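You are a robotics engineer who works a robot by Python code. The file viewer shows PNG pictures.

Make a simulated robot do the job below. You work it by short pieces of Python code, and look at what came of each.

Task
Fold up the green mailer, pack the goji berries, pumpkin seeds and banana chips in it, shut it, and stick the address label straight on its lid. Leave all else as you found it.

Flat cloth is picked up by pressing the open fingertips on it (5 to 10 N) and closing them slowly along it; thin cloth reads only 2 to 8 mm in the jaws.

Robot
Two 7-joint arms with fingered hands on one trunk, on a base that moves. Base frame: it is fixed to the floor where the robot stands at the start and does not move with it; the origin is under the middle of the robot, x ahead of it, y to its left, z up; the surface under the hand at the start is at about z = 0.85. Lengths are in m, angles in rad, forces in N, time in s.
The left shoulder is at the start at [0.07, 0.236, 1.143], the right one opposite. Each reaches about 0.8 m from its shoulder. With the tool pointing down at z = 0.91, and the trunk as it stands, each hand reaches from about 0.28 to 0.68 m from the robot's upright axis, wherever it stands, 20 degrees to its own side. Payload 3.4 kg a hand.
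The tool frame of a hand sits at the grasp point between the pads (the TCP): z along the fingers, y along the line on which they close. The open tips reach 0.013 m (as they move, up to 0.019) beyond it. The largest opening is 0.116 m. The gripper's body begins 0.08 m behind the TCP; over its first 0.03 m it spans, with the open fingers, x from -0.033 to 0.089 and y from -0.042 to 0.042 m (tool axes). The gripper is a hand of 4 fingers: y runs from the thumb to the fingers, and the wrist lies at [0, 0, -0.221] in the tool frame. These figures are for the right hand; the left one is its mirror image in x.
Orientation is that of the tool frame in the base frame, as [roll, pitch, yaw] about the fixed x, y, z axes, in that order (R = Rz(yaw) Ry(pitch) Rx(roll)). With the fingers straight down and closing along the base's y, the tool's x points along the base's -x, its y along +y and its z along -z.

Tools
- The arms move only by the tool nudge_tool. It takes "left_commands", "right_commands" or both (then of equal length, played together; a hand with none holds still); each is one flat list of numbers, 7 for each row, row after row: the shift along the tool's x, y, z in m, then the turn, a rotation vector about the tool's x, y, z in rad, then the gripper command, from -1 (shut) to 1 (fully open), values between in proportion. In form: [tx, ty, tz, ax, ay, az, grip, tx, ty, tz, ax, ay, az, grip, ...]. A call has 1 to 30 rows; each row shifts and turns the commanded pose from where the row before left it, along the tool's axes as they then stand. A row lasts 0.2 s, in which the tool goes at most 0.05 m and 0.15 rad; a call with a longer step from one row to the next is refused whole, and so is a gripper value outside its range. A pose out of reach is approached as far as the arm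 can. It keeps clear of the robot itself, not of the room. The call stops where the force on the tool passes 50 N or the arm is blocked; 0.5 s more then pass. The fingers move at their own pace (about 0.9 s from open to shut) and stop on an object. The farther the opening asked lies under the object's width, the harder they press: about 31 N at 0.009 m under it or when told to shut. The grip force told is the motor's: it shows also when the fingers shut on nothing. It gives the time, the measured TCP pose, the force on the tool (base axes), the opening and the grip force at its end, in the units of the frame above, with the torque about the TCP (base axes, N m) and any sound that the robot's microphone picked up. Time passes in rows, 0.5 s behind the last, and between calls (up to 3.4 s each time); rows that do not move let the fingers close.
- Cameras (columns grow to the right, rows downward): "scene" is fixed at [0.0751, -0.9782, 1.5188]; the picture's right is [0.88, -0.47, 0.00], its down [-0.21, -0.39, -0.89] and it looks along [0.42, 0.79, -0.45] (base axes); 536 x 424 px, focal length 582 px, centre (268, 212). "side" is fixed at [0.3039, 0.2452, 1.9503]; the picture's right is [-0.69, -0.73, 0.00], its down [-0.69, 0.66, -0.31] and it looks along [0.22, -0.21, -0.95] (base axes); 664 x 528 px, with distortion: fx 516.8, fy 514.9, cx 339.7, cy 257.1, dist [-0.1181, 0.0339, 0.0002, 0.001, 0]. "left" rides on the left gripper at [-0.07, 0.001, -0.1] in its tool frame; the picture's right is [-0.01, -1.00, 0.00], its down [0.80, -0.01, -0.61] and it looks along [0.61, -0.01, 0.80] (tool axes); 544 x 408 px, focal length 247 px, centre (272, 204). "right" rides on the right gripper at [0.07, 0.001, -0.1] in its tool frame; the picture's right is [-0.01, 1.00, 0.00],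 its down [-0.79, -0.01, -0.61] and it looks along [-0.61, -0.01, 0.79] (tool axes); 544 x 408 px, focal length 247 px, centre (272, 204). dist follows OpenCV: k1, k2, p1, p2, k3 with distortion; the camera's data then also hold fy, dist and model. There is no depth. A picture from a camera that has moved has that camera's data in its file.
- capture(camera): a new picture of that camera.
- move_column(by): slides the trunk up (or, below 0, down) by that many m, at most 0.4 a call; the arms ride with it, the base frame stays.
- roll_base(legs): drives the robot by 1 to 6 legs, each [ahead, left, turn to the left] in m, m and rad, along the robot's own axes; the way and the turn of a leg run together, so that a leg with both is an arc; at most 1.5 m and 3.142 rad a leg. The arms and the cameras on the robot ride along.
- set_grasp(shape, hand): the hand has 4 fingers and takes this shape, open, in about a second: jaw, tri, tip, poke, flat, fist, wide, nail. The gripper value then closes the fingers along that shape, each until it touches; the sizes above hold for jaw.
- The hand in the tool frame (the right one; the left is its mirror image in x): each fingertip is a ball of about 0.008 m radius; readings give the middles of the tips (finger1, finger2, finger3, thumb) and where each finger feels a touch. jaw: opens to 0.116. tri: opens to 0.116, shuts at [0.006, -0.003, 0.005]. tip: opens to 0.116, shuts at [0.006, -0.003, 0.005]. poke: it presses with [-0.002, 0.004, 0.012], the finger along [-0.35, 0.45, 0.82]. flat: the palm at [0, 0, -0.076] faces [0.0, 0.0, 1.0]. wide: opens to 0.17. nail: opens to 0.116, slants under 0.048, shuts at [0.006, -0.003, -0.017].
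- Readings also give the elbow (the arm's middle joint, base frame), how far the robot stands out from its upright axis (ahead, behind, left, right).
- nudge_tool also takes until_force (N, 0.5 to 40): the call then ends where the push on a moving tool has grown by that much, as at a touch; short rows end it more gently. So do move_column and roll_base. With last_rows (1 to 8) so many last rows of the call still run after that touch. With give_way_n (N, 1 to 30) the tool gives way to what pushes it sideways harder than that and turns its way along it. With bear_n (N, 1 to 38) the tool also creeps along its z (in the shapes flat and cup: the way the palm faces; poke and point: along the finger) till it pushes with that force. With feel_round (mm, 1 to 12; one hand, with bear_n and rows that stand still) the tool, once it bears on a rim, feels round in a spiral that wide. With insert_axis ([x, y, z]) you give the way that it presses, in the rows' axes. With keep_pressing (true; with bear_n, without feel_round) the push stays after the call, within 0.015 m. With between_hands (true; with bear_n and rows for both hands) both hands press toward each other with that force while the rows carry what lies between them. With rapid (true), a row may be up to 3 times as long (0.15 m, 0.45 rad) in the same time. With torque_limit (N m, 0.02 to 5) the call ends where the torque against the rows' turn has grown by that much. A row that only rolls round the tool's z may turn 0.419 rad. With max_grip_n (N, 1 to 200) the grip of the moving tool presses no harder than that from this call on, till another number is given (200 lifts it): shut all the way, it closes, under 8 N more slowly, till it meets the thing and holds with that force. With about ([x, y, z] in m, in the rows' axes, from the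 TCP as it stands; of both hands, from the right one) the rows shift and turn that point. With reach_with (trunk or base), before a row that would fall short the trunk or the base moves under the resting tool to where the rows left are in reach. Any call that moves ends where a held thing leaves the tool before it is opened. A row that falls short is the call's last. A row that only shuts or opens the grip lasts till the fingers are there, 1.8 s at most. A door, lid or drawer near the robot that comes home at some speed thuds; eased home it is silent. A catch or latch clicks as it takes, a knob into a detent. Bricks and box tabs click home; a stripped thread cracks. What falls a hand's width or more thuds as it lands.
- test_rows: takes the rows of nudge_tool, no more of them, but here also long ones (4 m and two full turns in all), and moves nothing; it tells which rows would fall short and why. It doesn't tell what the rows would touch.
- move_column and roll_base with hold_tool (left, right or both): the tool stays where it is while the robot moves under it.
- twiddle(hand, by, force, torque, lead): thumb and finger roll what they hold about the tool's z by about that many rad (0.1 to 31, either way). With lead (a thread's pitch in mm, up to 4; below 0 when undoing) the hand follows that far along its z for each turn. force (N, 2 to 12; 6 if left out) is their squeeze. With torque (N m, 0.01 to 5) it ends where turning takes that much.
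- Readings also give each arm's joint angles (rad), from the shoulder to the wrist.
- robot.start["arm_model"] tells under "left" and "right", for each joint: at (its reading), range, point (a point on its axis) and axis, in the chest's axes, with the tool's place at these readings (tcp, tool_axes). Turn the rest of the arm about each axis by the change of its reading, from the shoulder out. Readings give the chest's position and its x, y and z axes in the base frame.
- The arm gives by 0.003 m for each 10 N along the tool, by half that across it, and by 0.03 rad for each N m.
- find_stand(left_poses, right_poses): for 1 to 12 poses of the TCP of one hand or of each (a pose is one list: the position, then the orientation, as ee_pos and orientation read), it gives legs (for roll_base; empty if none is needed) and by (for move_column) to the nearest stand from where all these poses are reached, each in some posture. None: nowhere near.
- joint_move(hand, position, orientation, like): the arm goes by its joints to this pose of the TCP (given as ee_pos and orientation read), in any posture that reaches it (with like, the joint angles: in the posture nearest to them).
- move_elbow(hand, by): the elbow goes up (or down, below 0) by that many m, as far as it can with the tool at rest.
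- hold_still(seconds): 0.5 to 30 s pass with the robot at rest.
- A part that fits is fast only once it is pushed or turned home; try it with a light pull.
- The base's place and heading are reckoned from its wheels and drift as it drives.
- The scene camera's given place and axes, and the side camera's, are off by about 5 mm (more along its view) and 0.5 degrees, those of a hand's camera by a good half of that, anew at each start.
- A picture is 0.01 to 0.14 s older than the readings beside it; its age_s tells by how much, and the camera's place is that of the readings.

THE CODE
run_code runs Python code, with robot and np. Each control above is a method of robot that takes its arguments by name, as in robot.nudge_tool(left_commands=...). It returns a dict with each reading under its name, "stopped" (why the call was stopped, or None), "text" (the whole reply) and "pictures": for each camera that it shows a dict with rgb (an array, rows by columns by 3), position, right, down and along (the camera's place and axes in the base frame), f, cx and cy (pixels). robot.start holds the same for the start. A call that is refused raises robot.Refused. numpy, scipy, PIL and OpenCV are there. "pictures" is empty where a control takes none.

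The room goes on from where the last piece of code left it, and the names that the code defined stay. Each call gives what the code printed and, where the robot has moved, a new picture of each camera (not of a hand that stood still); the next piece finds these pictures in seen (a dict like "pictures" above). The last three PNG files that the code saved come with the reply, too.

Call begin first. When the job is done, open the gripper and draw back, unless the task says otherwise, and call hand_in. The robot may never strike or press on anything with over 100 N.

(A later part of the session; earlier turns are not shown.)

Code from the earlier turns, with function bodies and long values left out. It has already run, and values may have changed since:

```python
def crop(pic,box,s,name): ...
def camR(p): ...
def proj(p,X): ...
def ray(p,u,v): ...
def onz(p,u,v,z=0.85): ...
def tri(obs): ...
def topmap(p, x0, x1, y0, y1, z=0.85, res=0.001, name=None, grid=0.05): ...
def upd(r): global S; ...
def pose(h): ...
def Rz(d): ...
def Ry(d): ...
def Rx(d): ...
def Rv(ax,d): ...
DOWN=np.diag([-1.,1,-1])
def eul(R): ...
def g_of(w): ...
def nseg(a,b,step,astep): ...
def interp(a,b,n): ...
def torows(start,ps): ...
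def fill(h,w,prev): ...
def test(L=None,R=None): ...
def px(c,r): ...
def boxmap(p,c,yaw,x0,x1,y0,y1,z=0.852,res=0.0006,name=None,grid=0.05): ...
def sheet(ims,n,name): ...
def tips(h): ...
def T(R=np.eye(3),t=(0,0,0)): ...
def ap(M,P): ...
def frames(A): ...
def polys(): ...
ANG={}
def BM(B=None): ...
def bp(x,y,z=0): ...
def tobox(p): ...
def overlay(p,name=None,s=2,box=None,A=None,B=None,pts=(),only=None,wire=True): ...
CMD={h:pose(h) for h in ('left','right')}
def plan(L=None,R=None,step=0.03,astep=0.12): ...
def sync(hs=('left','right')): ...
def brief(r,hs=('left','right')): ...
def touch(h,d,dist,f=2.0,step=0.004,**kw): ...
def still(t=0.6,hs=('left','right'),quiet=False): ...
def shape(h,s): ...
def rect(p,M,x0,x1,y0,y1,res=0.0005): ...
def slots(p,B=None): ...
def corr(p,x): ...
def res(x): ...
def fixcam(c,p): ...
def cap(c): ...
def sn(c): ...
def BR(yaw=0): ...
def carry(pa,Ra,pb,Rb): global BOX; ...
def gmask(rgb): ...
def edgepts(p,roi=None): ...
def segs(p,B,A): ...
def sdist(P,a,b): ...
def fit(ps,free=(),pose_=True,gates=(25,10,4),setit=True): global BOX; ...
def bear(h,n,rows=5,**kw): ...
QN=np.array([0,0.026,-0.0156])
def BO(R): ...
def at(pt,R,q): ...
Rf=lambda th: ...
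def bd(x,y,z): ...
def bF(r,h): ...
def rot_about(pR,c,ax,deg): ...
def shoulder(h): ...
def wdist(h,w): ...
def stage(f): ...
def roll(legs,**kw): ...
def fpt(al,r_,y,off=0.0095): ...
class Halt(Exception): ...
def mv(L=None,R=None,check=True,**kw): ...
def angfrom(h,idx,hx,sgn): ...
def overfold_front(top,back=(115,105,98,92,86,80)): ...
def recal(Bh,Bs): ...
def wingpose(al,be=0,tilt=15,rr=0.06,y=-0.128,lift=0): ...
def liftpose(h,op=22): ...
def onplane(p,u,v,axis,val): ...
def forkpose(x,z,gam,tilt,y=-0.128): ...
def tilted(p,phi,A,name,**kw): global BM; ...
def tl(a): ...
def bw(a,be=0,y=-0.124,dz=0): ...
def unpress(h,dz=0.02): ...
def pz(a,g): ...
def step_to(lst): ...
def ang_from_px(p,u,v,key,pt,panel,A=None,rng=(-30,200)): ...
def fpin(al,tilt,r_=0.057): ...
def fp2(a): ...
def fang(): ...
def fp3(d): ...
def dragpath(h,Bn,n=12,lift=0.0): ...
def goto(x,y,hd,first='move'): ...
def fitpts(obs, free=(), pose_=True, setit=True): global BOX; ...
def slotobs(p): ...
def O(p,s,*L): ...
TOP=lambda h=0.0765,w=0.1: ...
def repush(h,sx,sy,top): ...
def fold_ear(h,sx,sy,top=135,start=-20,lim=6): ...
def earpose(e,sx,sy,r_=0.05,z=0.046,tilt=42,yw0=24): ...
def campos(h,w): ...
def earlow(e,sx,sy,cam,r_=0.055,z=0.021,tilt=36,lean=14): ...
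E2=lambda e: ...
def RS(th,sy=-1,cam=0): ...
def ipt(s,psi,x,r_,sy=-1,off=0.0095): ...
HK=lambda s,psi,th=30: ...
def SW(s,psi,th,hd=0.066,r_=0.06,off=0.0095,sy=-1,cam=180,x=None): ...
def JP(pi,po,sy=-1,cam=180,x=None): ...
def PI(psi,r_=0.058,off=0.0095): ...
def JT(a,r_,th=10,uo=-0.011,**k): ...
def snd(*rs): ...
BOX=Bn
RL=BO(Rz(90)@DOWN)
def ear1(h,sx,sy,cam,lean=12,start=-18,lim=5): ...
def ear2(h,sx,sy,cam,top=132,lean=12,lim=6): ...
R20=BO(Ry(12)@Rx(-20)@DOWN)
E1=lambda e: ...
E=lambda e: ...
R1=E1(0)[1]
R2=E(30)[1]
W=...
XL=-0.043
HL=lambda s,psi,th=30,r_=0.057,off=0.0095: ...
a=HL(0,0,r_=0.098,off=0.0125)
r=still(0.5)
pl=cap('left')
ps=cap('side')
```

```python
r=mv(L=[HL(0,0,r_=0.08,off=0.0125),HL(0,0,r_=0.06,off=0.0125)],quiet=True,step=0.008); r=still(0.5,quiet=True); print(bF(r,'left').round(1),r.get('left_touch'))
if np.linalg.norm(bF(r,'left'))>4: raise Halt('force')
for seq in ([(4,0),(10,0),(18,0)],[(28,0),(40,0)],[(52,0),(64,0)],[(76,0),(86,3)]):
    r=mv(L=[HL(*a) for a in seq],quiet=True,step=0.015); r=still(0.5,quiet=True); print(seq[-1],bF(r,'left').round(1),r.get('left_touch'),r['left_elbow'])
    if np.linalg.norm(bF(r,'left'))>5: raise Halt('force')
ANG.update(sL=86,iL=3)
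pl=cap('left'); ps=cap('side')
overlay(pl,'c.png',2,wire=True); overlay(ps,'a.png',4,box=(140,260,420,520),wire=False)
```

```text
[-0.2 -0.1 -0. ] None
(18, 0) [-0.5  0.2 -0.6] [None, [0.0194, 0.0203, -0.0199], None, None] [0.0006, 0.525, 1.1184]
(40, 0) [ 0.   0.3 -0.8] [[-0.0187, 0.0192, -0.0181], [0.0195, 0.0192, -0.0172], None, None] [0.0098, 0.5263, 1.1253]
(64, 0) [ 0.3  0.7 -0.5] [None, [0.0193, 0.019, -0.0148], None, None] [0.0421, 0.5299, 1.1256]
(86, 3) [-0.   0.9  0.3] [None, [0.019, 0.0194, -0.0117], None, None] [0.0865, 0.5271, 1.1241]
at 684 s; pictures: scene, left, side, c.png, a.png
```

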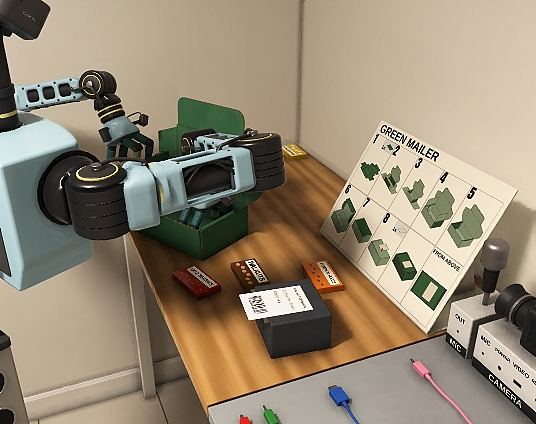

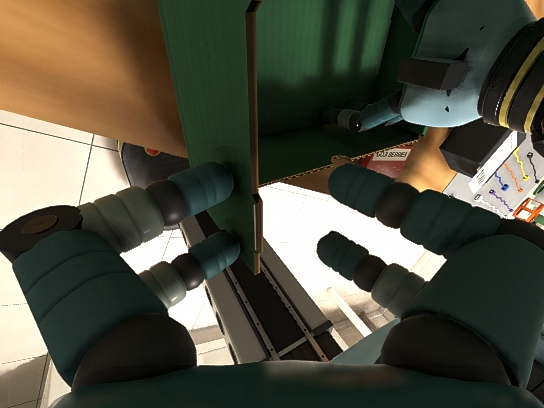

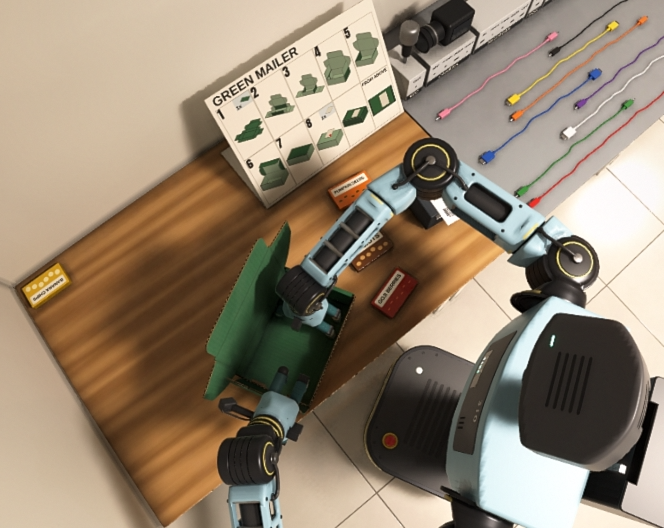

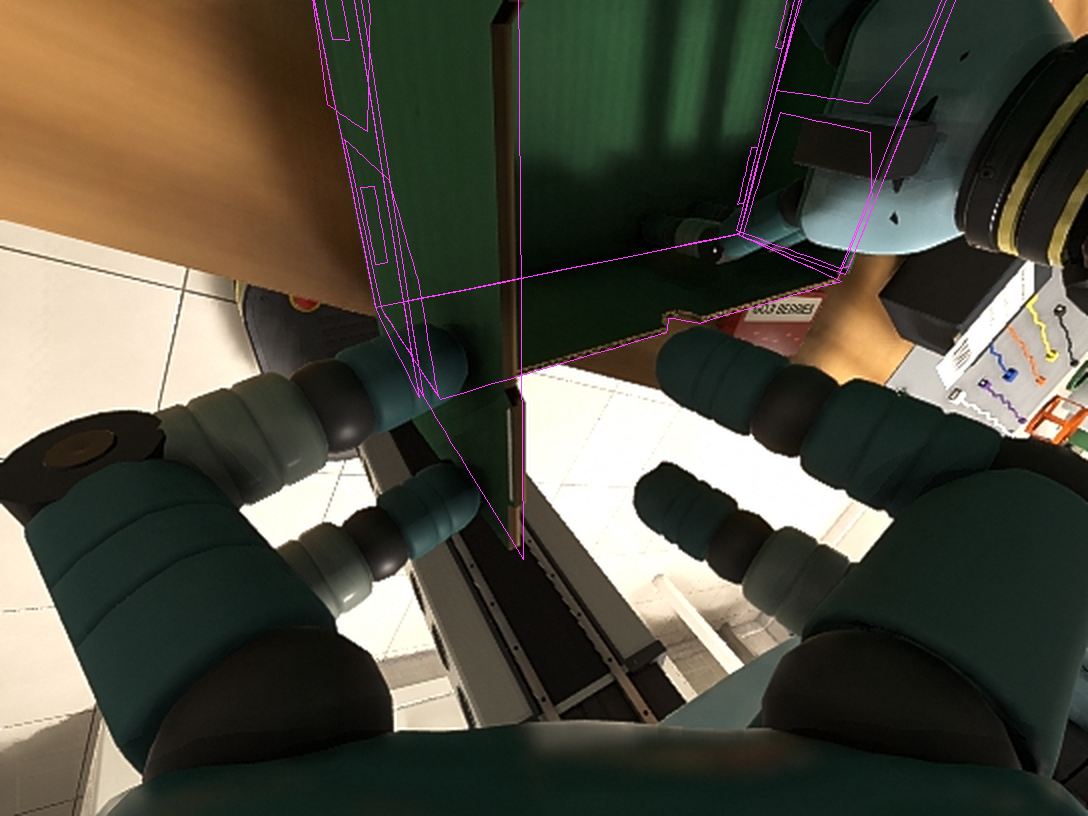

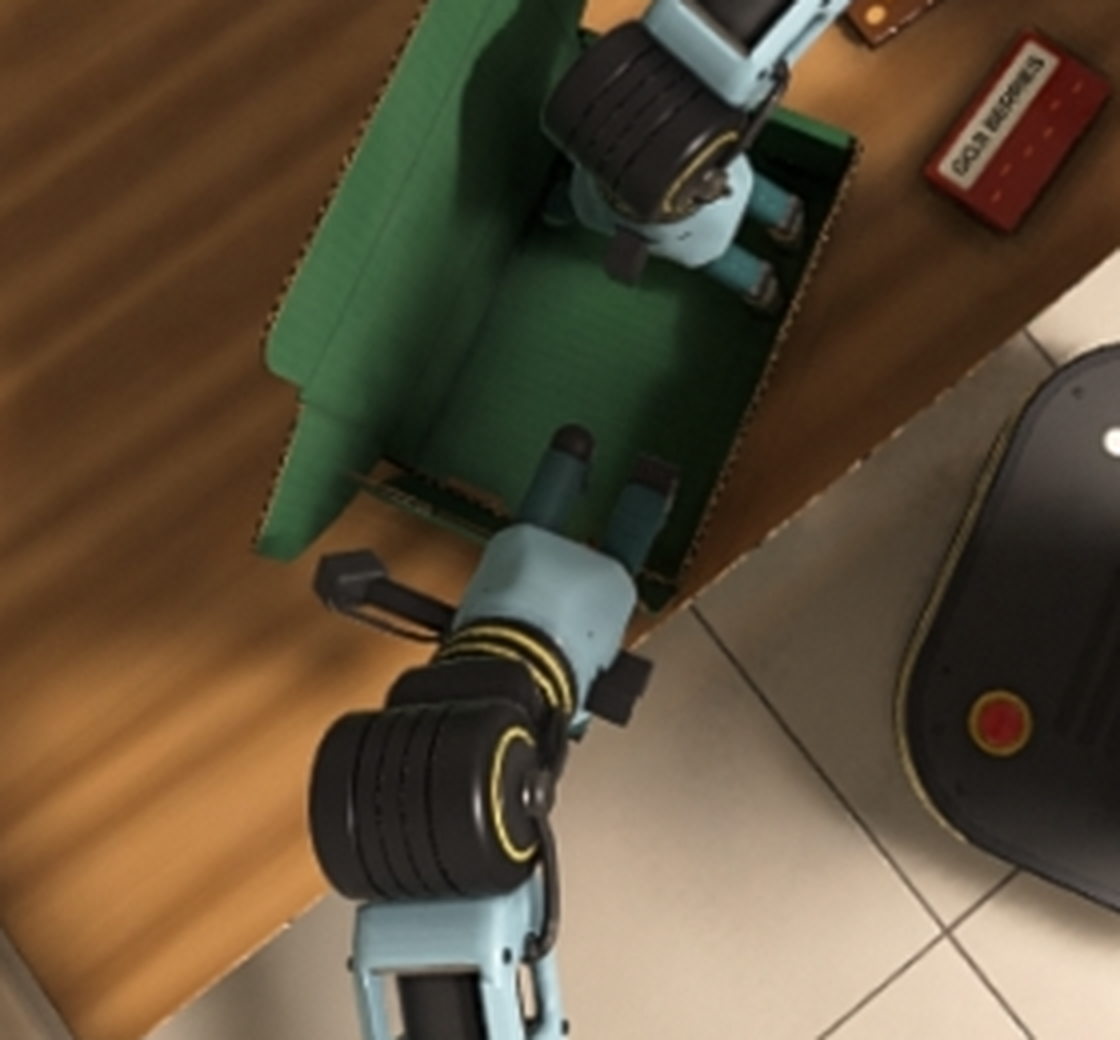

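```python
for seq in ([(90,8),(90,18)],[(90,28),(90,38),(90,46)]):
    r=mv(L=[HL(*a) for a in seq],quiet=True,step=0.015); r=still(0.5,quiet=True); print(seq[-1],bF(r,'left').round(1),r.get('left_touch'),r['left_elbow'])
    if np.linalg.norm(bF(r,'left'))>5: raise Halt('force')
pk=cap('left'); overlay(pk,'b.png',2,A={**ANG,'sL':90,'iL':46})
r=mv(L=[HL(*a) for a in [(90,35),(90,22),(88,12),(80,10),(70,8),(60,8)]],quiet=True); r=still(0.6,quiet=True); print(bF(r,'left').round(1),r.get('left_touch'))
ANG.update(sL=64,iL=13)
pl=cap('left'); ps=cap('side')
overlay(pl,'c.png',2,wire=True)
```

```text
(90, 18) [ 0.2  1.1 -0.2] [None, [0.0204, 0.0242, -0.0075], None, None] [0.1134, 0.522, 1.119]
(90, 46) [0.4 1.8 1.5] [[-0.0139, 0.0263, -0.006], [0.0226, 0.0257, -0.0067], None, None] [0.1381, 0.5114, 1.1148]
[-0.  -0.2  0.1] None
at 690 s; pictures: scene, left, side, b.png, c.png
```

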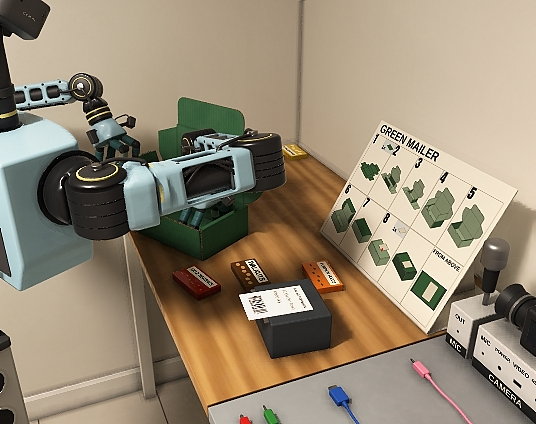

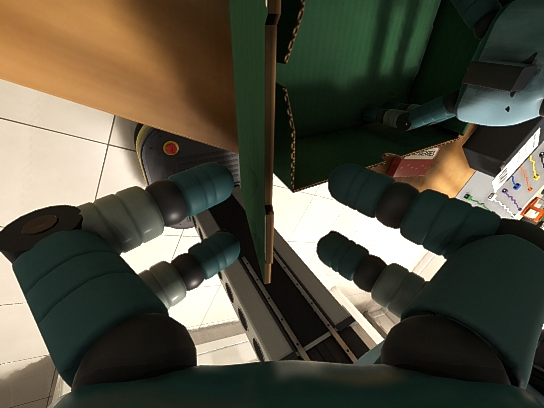

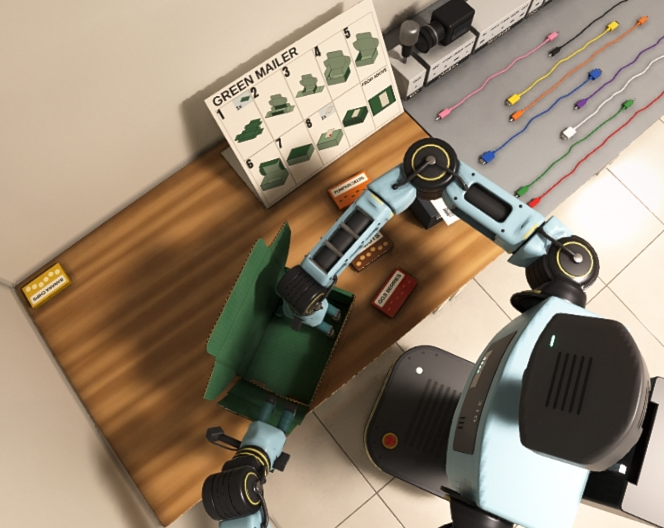

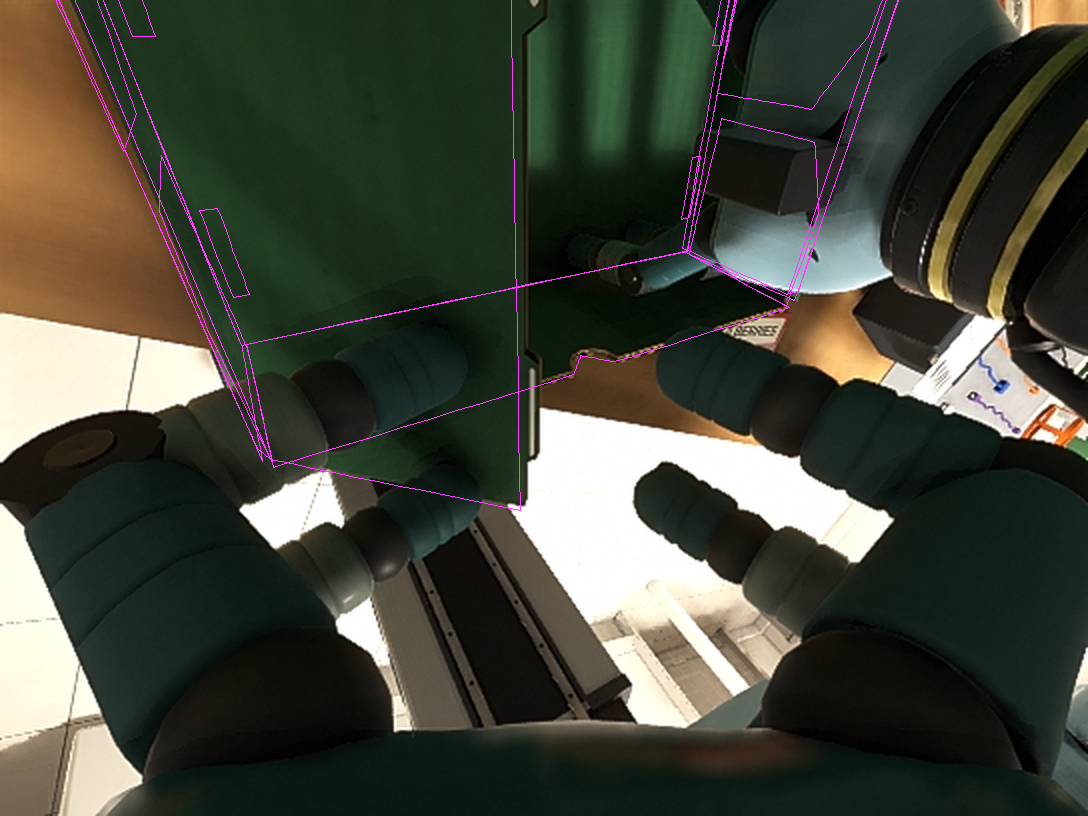

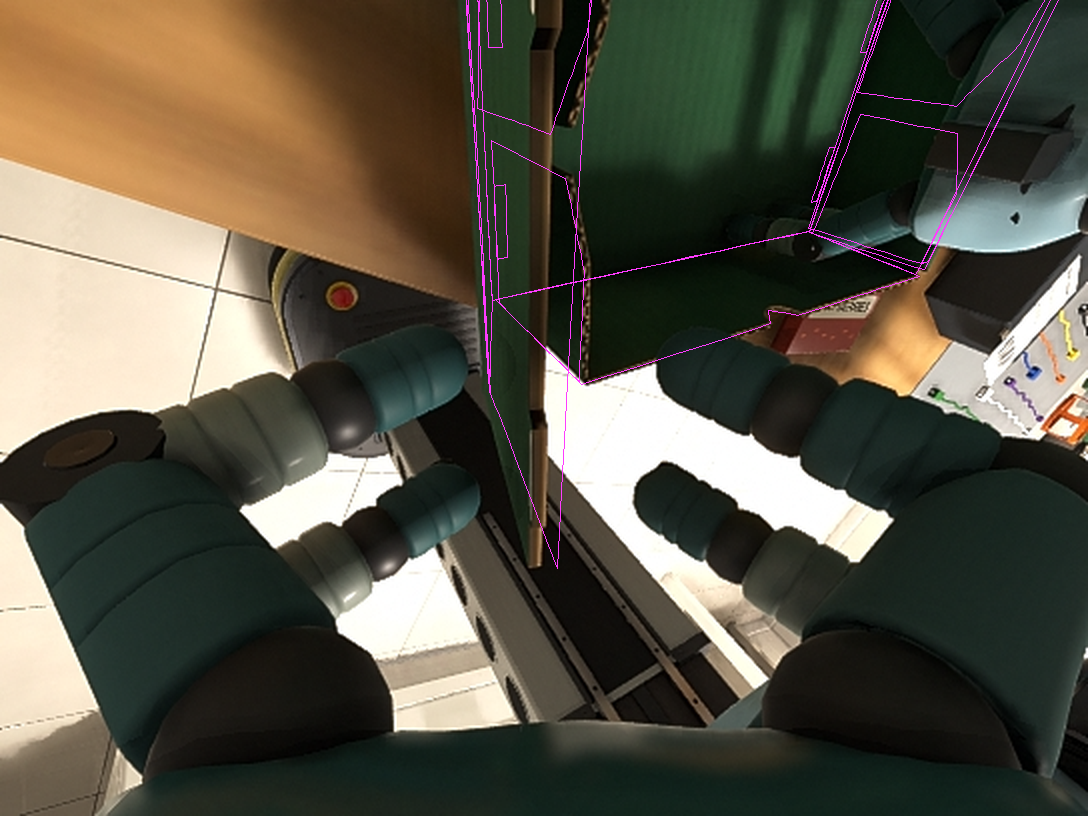

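```python
ANG.update(sL=63,iL=8)
p,R=CMD['left']
r=mv(L=[(p+bd(0,0.012,0.05),R),(p+bd(0.01,0.07,0.07),R)],quiet=True)
shape('left','jaw')
SL=lambda *a,**k:SW(*a,sy=1,cam=0,**k)
a=SL(63,8,32,off=0.03)
print(tobox(a[0]),(a[0]-0.222*a[1][:,2]))
r=mv(L=[(a[0]+[0,0,0.065],a[1]),a],quiet=True); r=still(0.5,quiet=True); print(tobox(tips('left')),bF(r,'left').round(1),r['left_elbow'])
for seq in ([(63,8,32),(75,10,32),(86,13,32)],[(90,25,32),(90,38,32),(90,50,32)],[(90,62,30),(90,75,27)],[(90,83,25),(90,92,24)]):
    r=mv(L=[SL(*a) for a in seq],quiet=True); r=still(0.5,quiet=True); print(seq[-1],bF(r,'left').round(1),r.get('left_touch'))
    if np.linalg.norm(bF(r,'left'))>5: break
print(tobox(tips('left')))
pl=cap('left'); ps=cap('side')
ANG.update(sL=90,iL=92)
overlay(pl,'c.png',2); overlay(ps,'a.png',4,box=(140,260,420,520),wire=False)
```

```text
[-0.025   0.2649  0.0917] [0.2995 0.5413 1.1315]
[[-0.0078  0.316   0.0552]
 [-0.045   0.3154  0.0554]
 [-0.0449  0.204   0.1256]
 [-0.0077  0.2039  0.1262]] [-0.3 -0.2  0.5] [-0.0063, 0.5252, 1.1362]
(86, 13, 32) [-0.3  0.6 -0.3] [None, None, [0.0239, -0.0739, 0.0108], None]
(90, 50, 32) [0.4 1.9 0.7] [None, None, [0.0193, -0.0667, 0.0122], [-0.0194, -0.0676, 0.0123]]
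(90, 75, 27) [0.6 0.8 2.1] [None, None, [0.0184, -0.0649, 0.0123], [-0.0192, -0.0645, 0.0122]]
(90, 92, 24) [-0.2  0.6  1.5] [None, None, [0.0198, -0.0635, 0.0107], [-0.0184, -0.0625, 0.0109]]
[[-0.0075  0.173   0.035 ]
 [-0.0447  0.1723  0.0352]
 [-0.0449  0.0523  0.0893]
 [-0.0082  0.052   0.0901]]
at 701 s; pictures: scene, left, side, c.png, a.png
```

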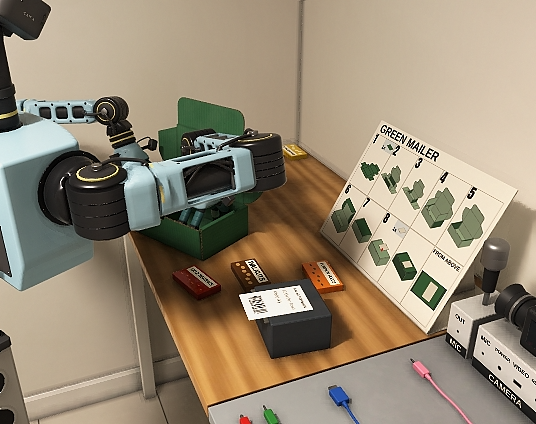

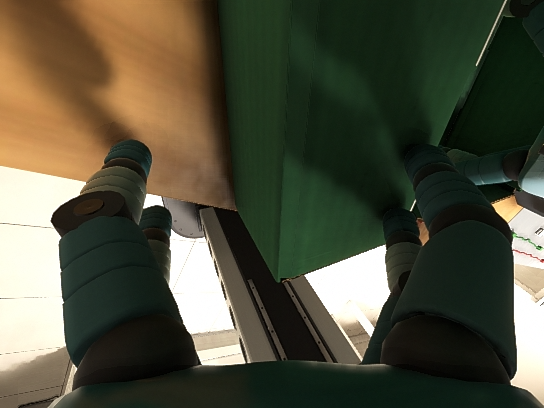

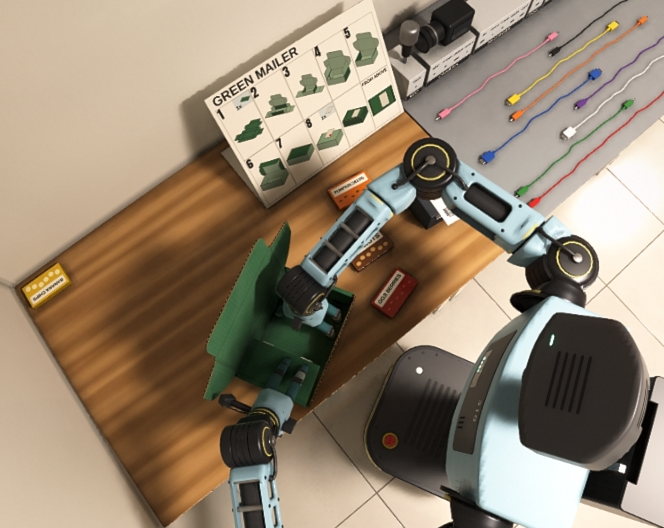

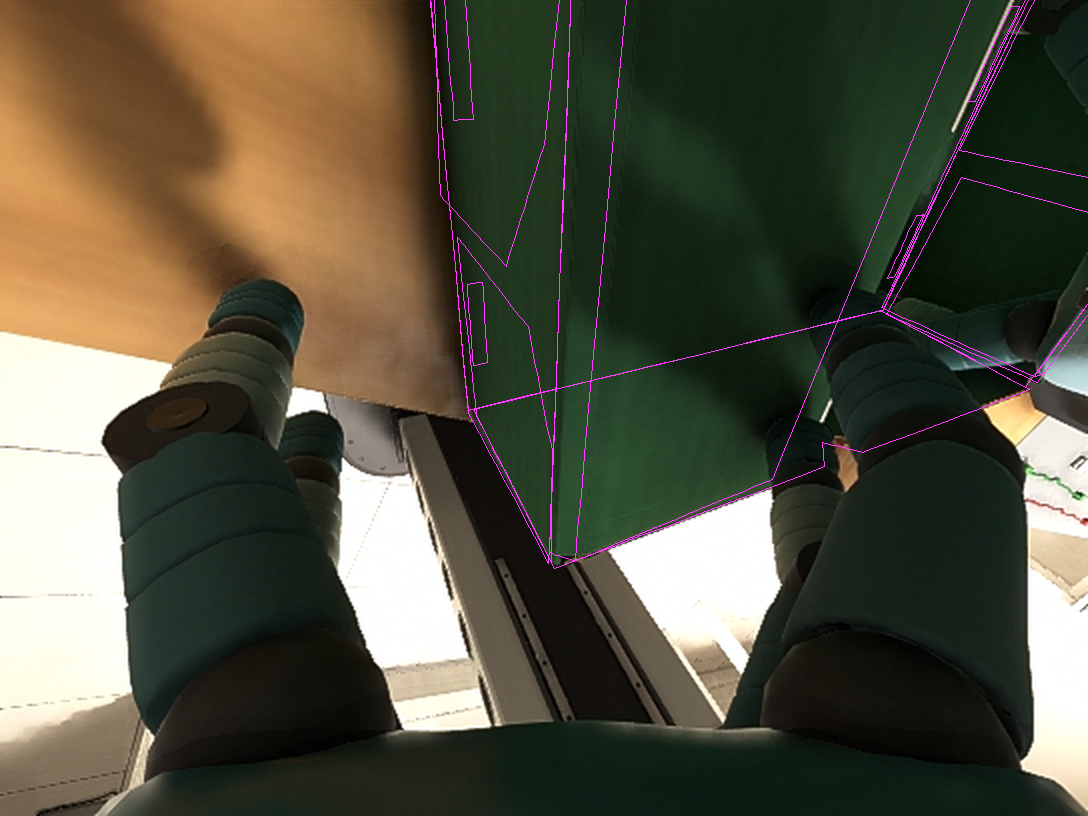

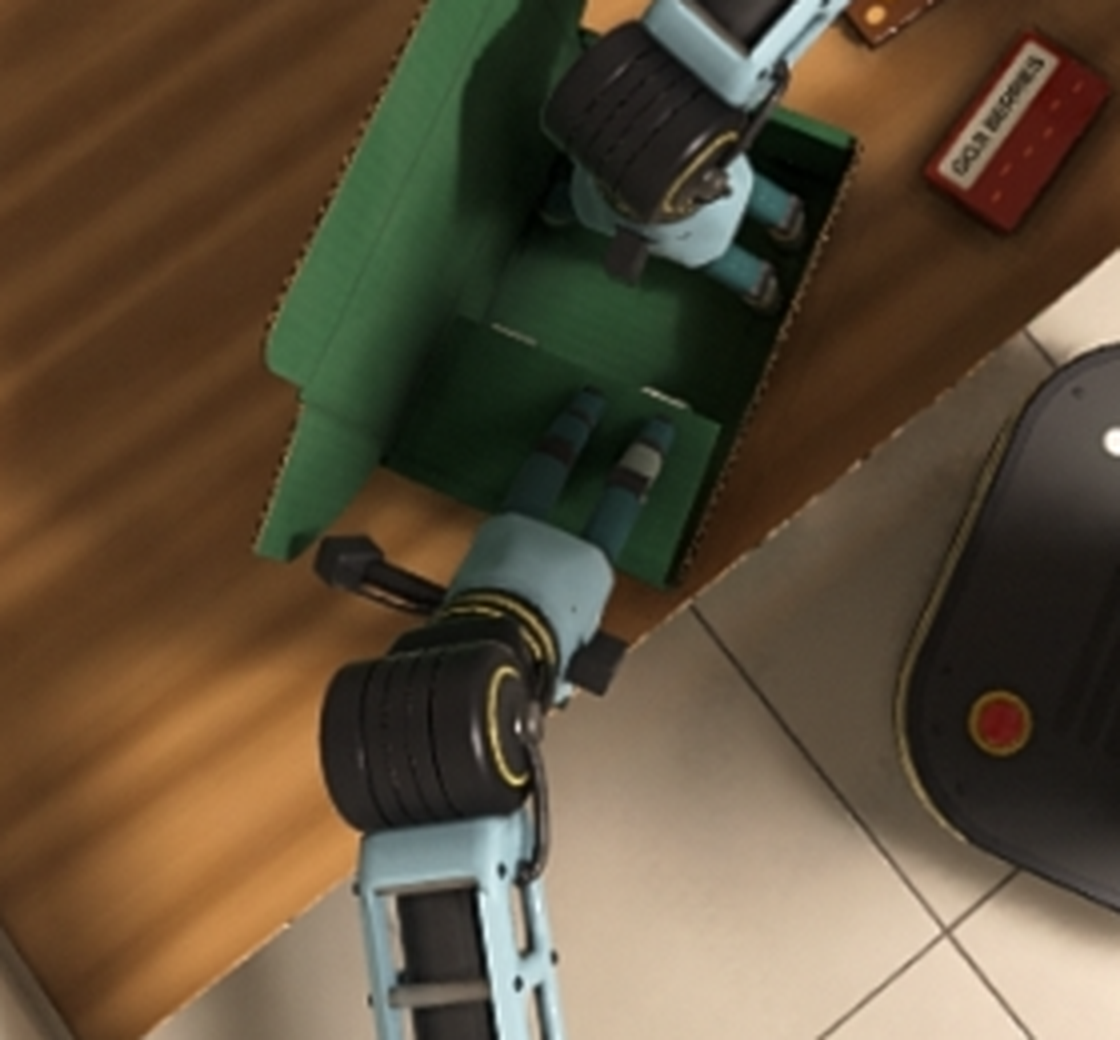

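```python
kw=dict(sy=1,cam=0)
p0=np.array([0.067,0.0905])
W=[JP(p0+(PI(92)-p0)*t,np.array([-0.053,0.037])*(1-t)+np.array([-0.012,0.052])*t,**kw) for t in np.linspace(0,1,7)[1:]]
r=mv(L=W,quiet=True,step=0.02,max_grip_n=14); r=still(0.5,quiet=True); print(bF(r,'left').round(1),r.get('left_touch'),tobox(tips('left')).round(4))
seqs=[[JP(PI(105),(-0.011,0.052),**kw),JP(PI(118),(-0.011,0.047),**kw)],[JT(130,0.056,7,**kw),JT(140,0.056,6,**kw)],[JT(149,0.056,5,**kw),JT(157,0.056,5,uo=-0.01,**kw)],[JT(165,0.056,4,uo=-0.009,**kw)]]
for W in seqs:
    r=mv(L=W,quiet=True,step=0.008,astep=0.1); r2=still(0.5,quiet=True); print(bF(r2,'left').round(1),r2['left_opening'],round((W[-1][2]+1)*0.058,4),r2['left_gripper_force'],r2.get('left_touch'),snd(r,r2))
    if np.linalg.norm(bF(r2,'left'))>6: break
print(tobox(tips('left')))
pl=cap('left')
ANG.update(sL=90,iL=165)
overlay(pl,'c.png',2)
```

```text
[-0.1  0.6  1. ] [None, None, None, [-0.0178, -0.0384, 0.0103]] [[-0.0095  0.1321  0.0534]
 [-0.0475  0.1318  0.0521]
 [-0.0472  0.0514  0.086 ]
 [-0.0112  0.0536  0.0855]]
[ 0.  -0.1  1.8] 0.0549 0.059 0.8 [None, [0.0186, 0.0275, 0.0046], None, [-0.0172, -0.0318, 0.0103]] []
[0.6 1.3 3. ] 0.0399 0.0461 0.5 [[-0.0178, 0.0203, 0.0048], [0.0189, 0.0203, 0.0051], None, [-0.0181, -0.021, 0.0083]] []
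[-0.5  2.8  1. ] 0.0286 0.0323 1.6 [[-0.0188, 0.0133, 0.0032], [0.0191, 0.0137, 0.0051], [0.0189, -0.0138, 0.006], [-0.0175, -0.0134, 0.0066]] []
[ 1.5 -0.2  5.7] 0.027 0.0243 9.8 [[-0.0193, 0.011, 0.0024], [0.0189, 0.0119, 0.003], [0.0184, -0.0137, 0.0043], [-0.0179, -0.0138, 0.0046]] []
[[-0.0085  0.1257  0.0279]
 [-0.0463  0.1256  0.0277]
 [-0.0464  0.09    0.0307]
 [-0.0096  0.0902  0.0307]]
at 711 s; pictures: scene, left, side, c.png
```

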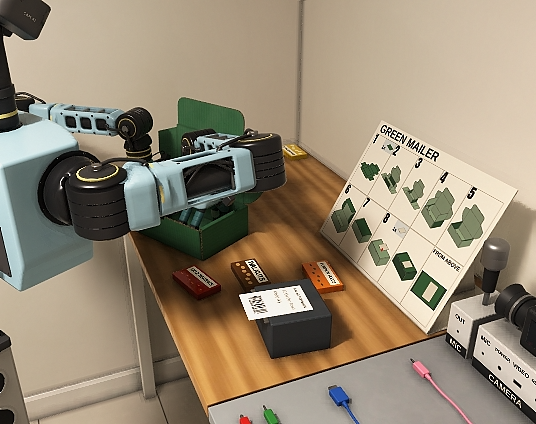

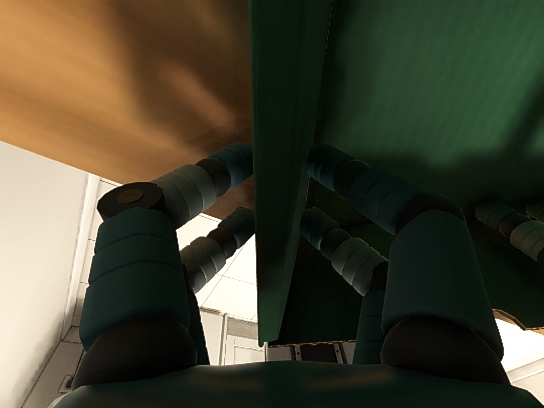

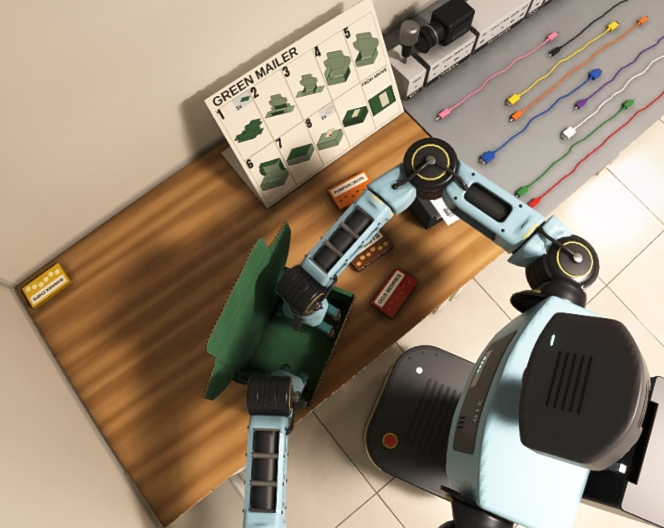

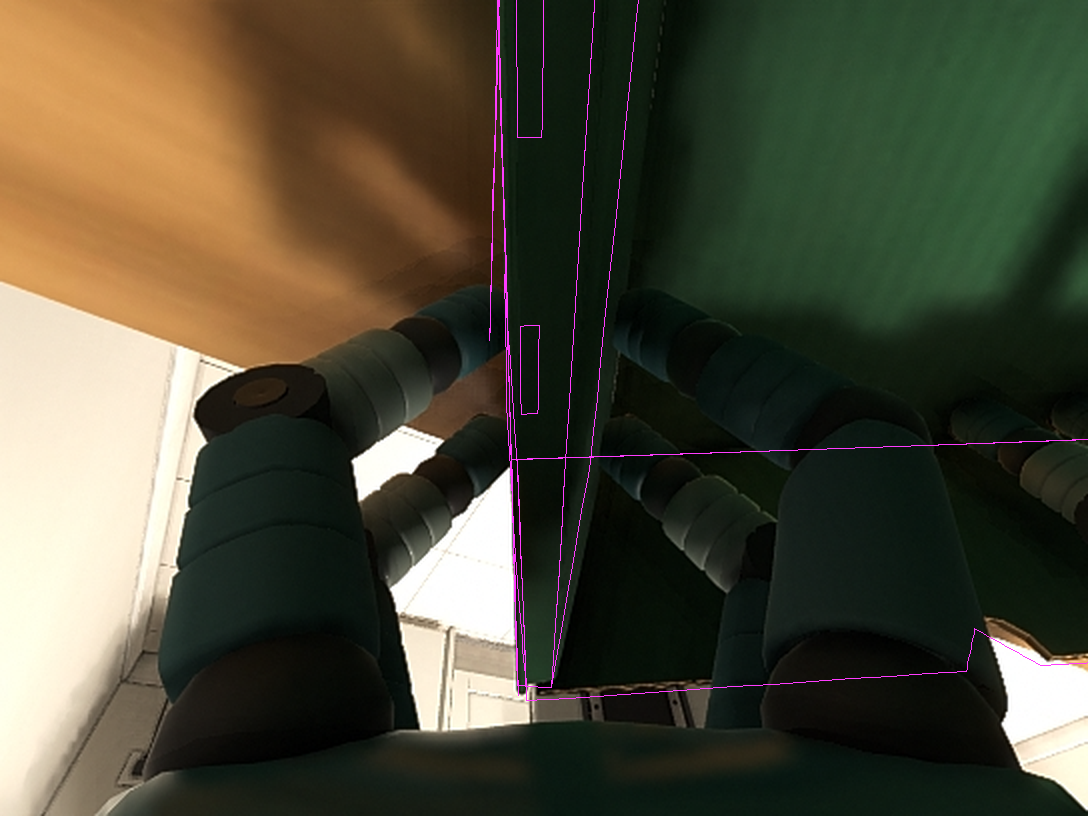

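```python
p,R=CMD['left']; print(tobox(p))
for gn,dy in ((16,0.001),(21,0.003),(26,0.005),(31,0.006)):
    r=mv(L=[(p+bd(0,dy,0.0015),R,-1)],quiet=True,max_grip_n=gn); r2=still(0.8,quiet=True); T_=tobox(tips('left'))
    print(gn,bF(r2,'left').round(1),r2['left_opening'],r2['left_gripper_force'],T_[:,1].round(4),snd(r,r2))
    if T_[0,1]-T_[2,1]<0.023: break
pk=cap('left'); overlay(pk,'b.png',2,wire=False)
if T_[0,1]-T_[2,1]<0.023:
    r=mv(L=[(p+bd(0,0.006,0.0015),R,g_of(0.014))],quiet=True,max_grip_n=200); r2=still(0.6,quiet=True); print(bF(r2,'left').round(1),r2['left_opening'],snd(r,r2))
    r=mv(L=[(p+bd(0,0.005,0.0015),R,g_of(0.032))],quiet=True); r2=still(0.8,quiet=True); print(bF(r2,'left').round(1),r2['left_opening'],r2.get('left_touch'),snd(r,r2))
ANG.update(sL=90,iL=180)
pl=cap('left'); overlay(pl,'c.png',2)
```

```text
[-0.025   0.1098  0.029 ]
16 [ 0.6 -1.   2.7] 0.0262 16.1 [0.1256 0.1266 0.0943 0.093 ] []
21 [ 1.1  5.4 -0.1] 0.021 21.3 [0.1251 0.1248 0.1042 0.1034] []
[ 0.3 -2.5 -1.8] 0.0212 []
[0.2 0.1 0. ] 0.0322 None ['heard: click, click']
at 719 s; pictures: scene, left, side, b.png, c.png
```

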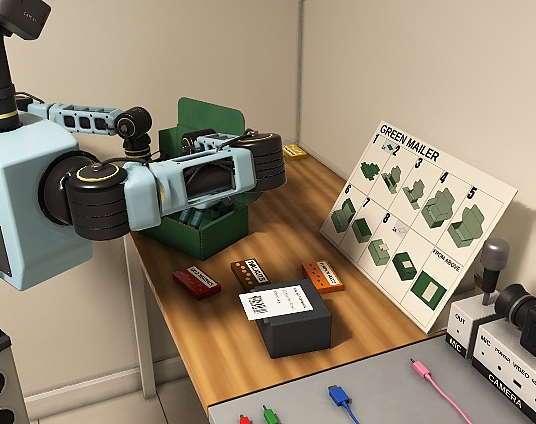

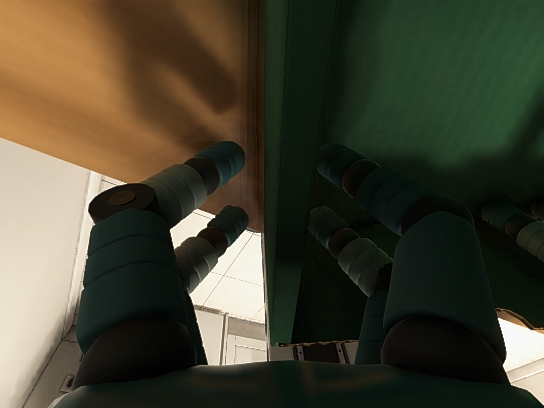

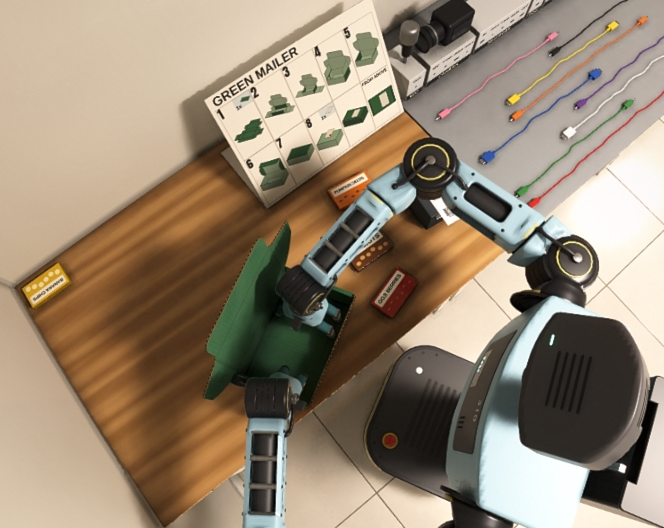

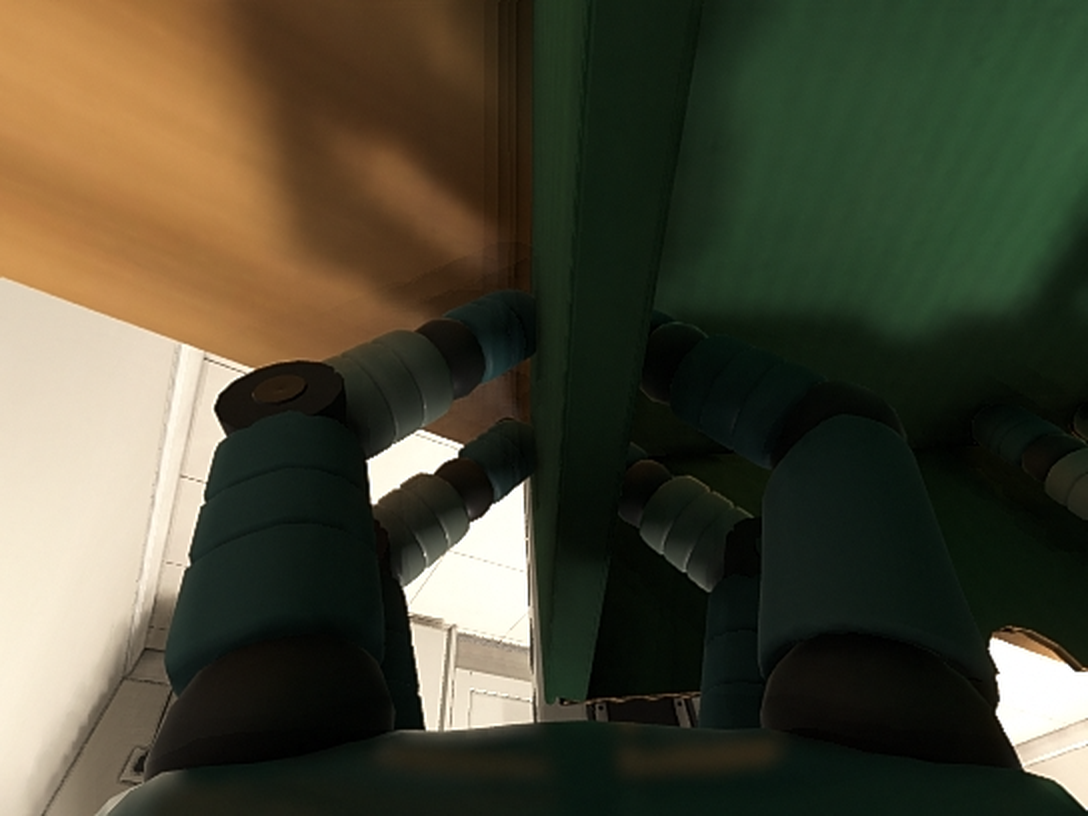

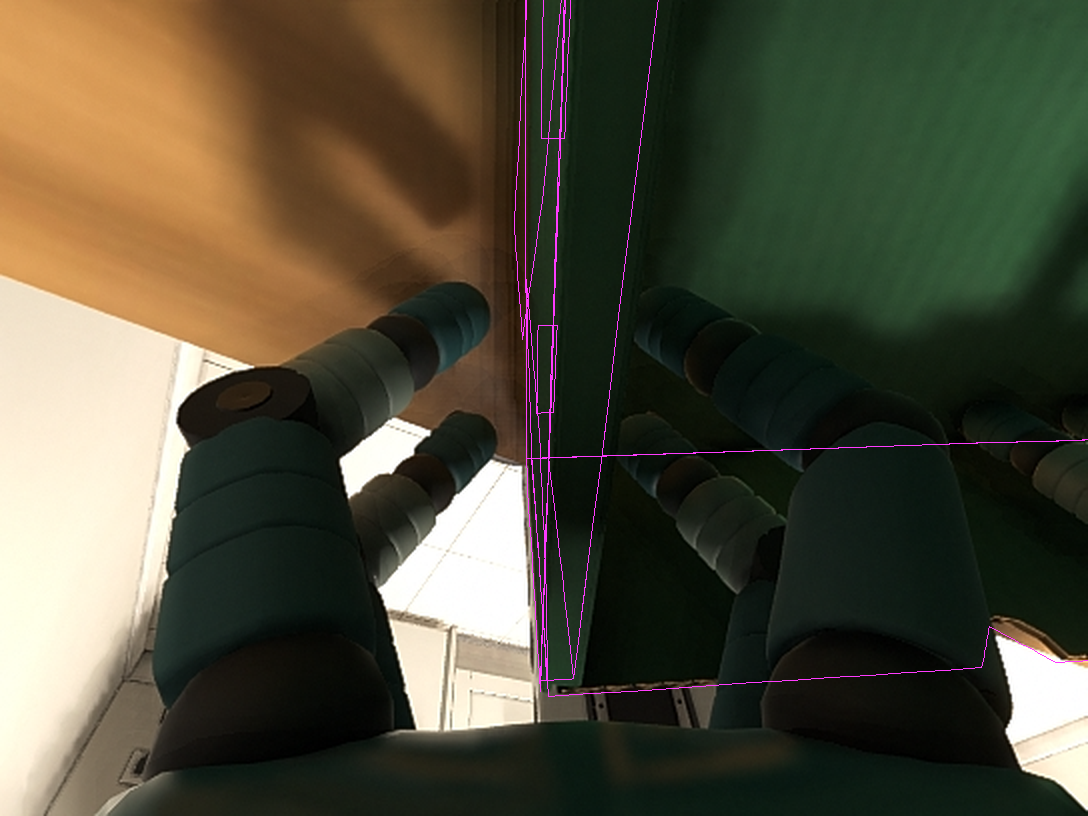

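```python
p,R=CMD['left']
r=mv(L=[(p,R,g_of(0.045))],quiet=True)
r=mv(L=[(p+bd(0,0.006,0.085),R),(bp(-0.09,0.2,0.17),BO(Rx(-10)@Rz(40)@DOWN))],quiet=True); r2=still(0.5,quiet=True); print(snd(r,r2))
unpress('right',0.015)
r=mv(R=[(bp(-0.002,-0.055,0.03),RL,g_of(0.07)),(bp(-0.01,-0.04,0.11),RL,g_of(0.07)),(bp(-0.015,-0.02,0.125),RL,1)],quiet=True); r2=still(0.6); print(snd(r,r2))
pr=cap('right'); ps=cap('side')
def gam(p,name,s=2,g=0.55,box=None):
    a=(255*(p['rgb']/255.)**g).astype(np.uint8); q={**p,'rgb':a}; overlay(q,name,s,box=box,wire=False)
gam(pr,'c.png'); gam(ps,'a.png',4,0.7,box=(180,220,420,440))
```

```text
[]
t=726.3
 l p=[0.316  0.3472 1.0208] box=[-0.0924  0.1998  0.1693] o=[-172.2   -6.4 -115.2] F=[-0.2, 0.4, 0.1] T=[0.0, 0.02, 0.01] open=0.0456 gf=0.1 elbow=[0.05 0.53 1.15]
 r p=[0.4785 0.1816 0.9758] box=[-0.0154 -0.0191  0.1243] o=[179.9  -0.1 -64.9] F=[0.0, -0.4, -0.2] T=[-0.03, -0.01, -0.01] open=0.1161 gf=0.2 elbow=[ 0.5  -0.13  1.2 ]
  left_mean force: [0.16, 0.24, 0.12]
  right_mean force: [0.0, -0.56, 0.0]
[]
at 726 s; pictures: scene, right, left, side, c.png, a.png
```

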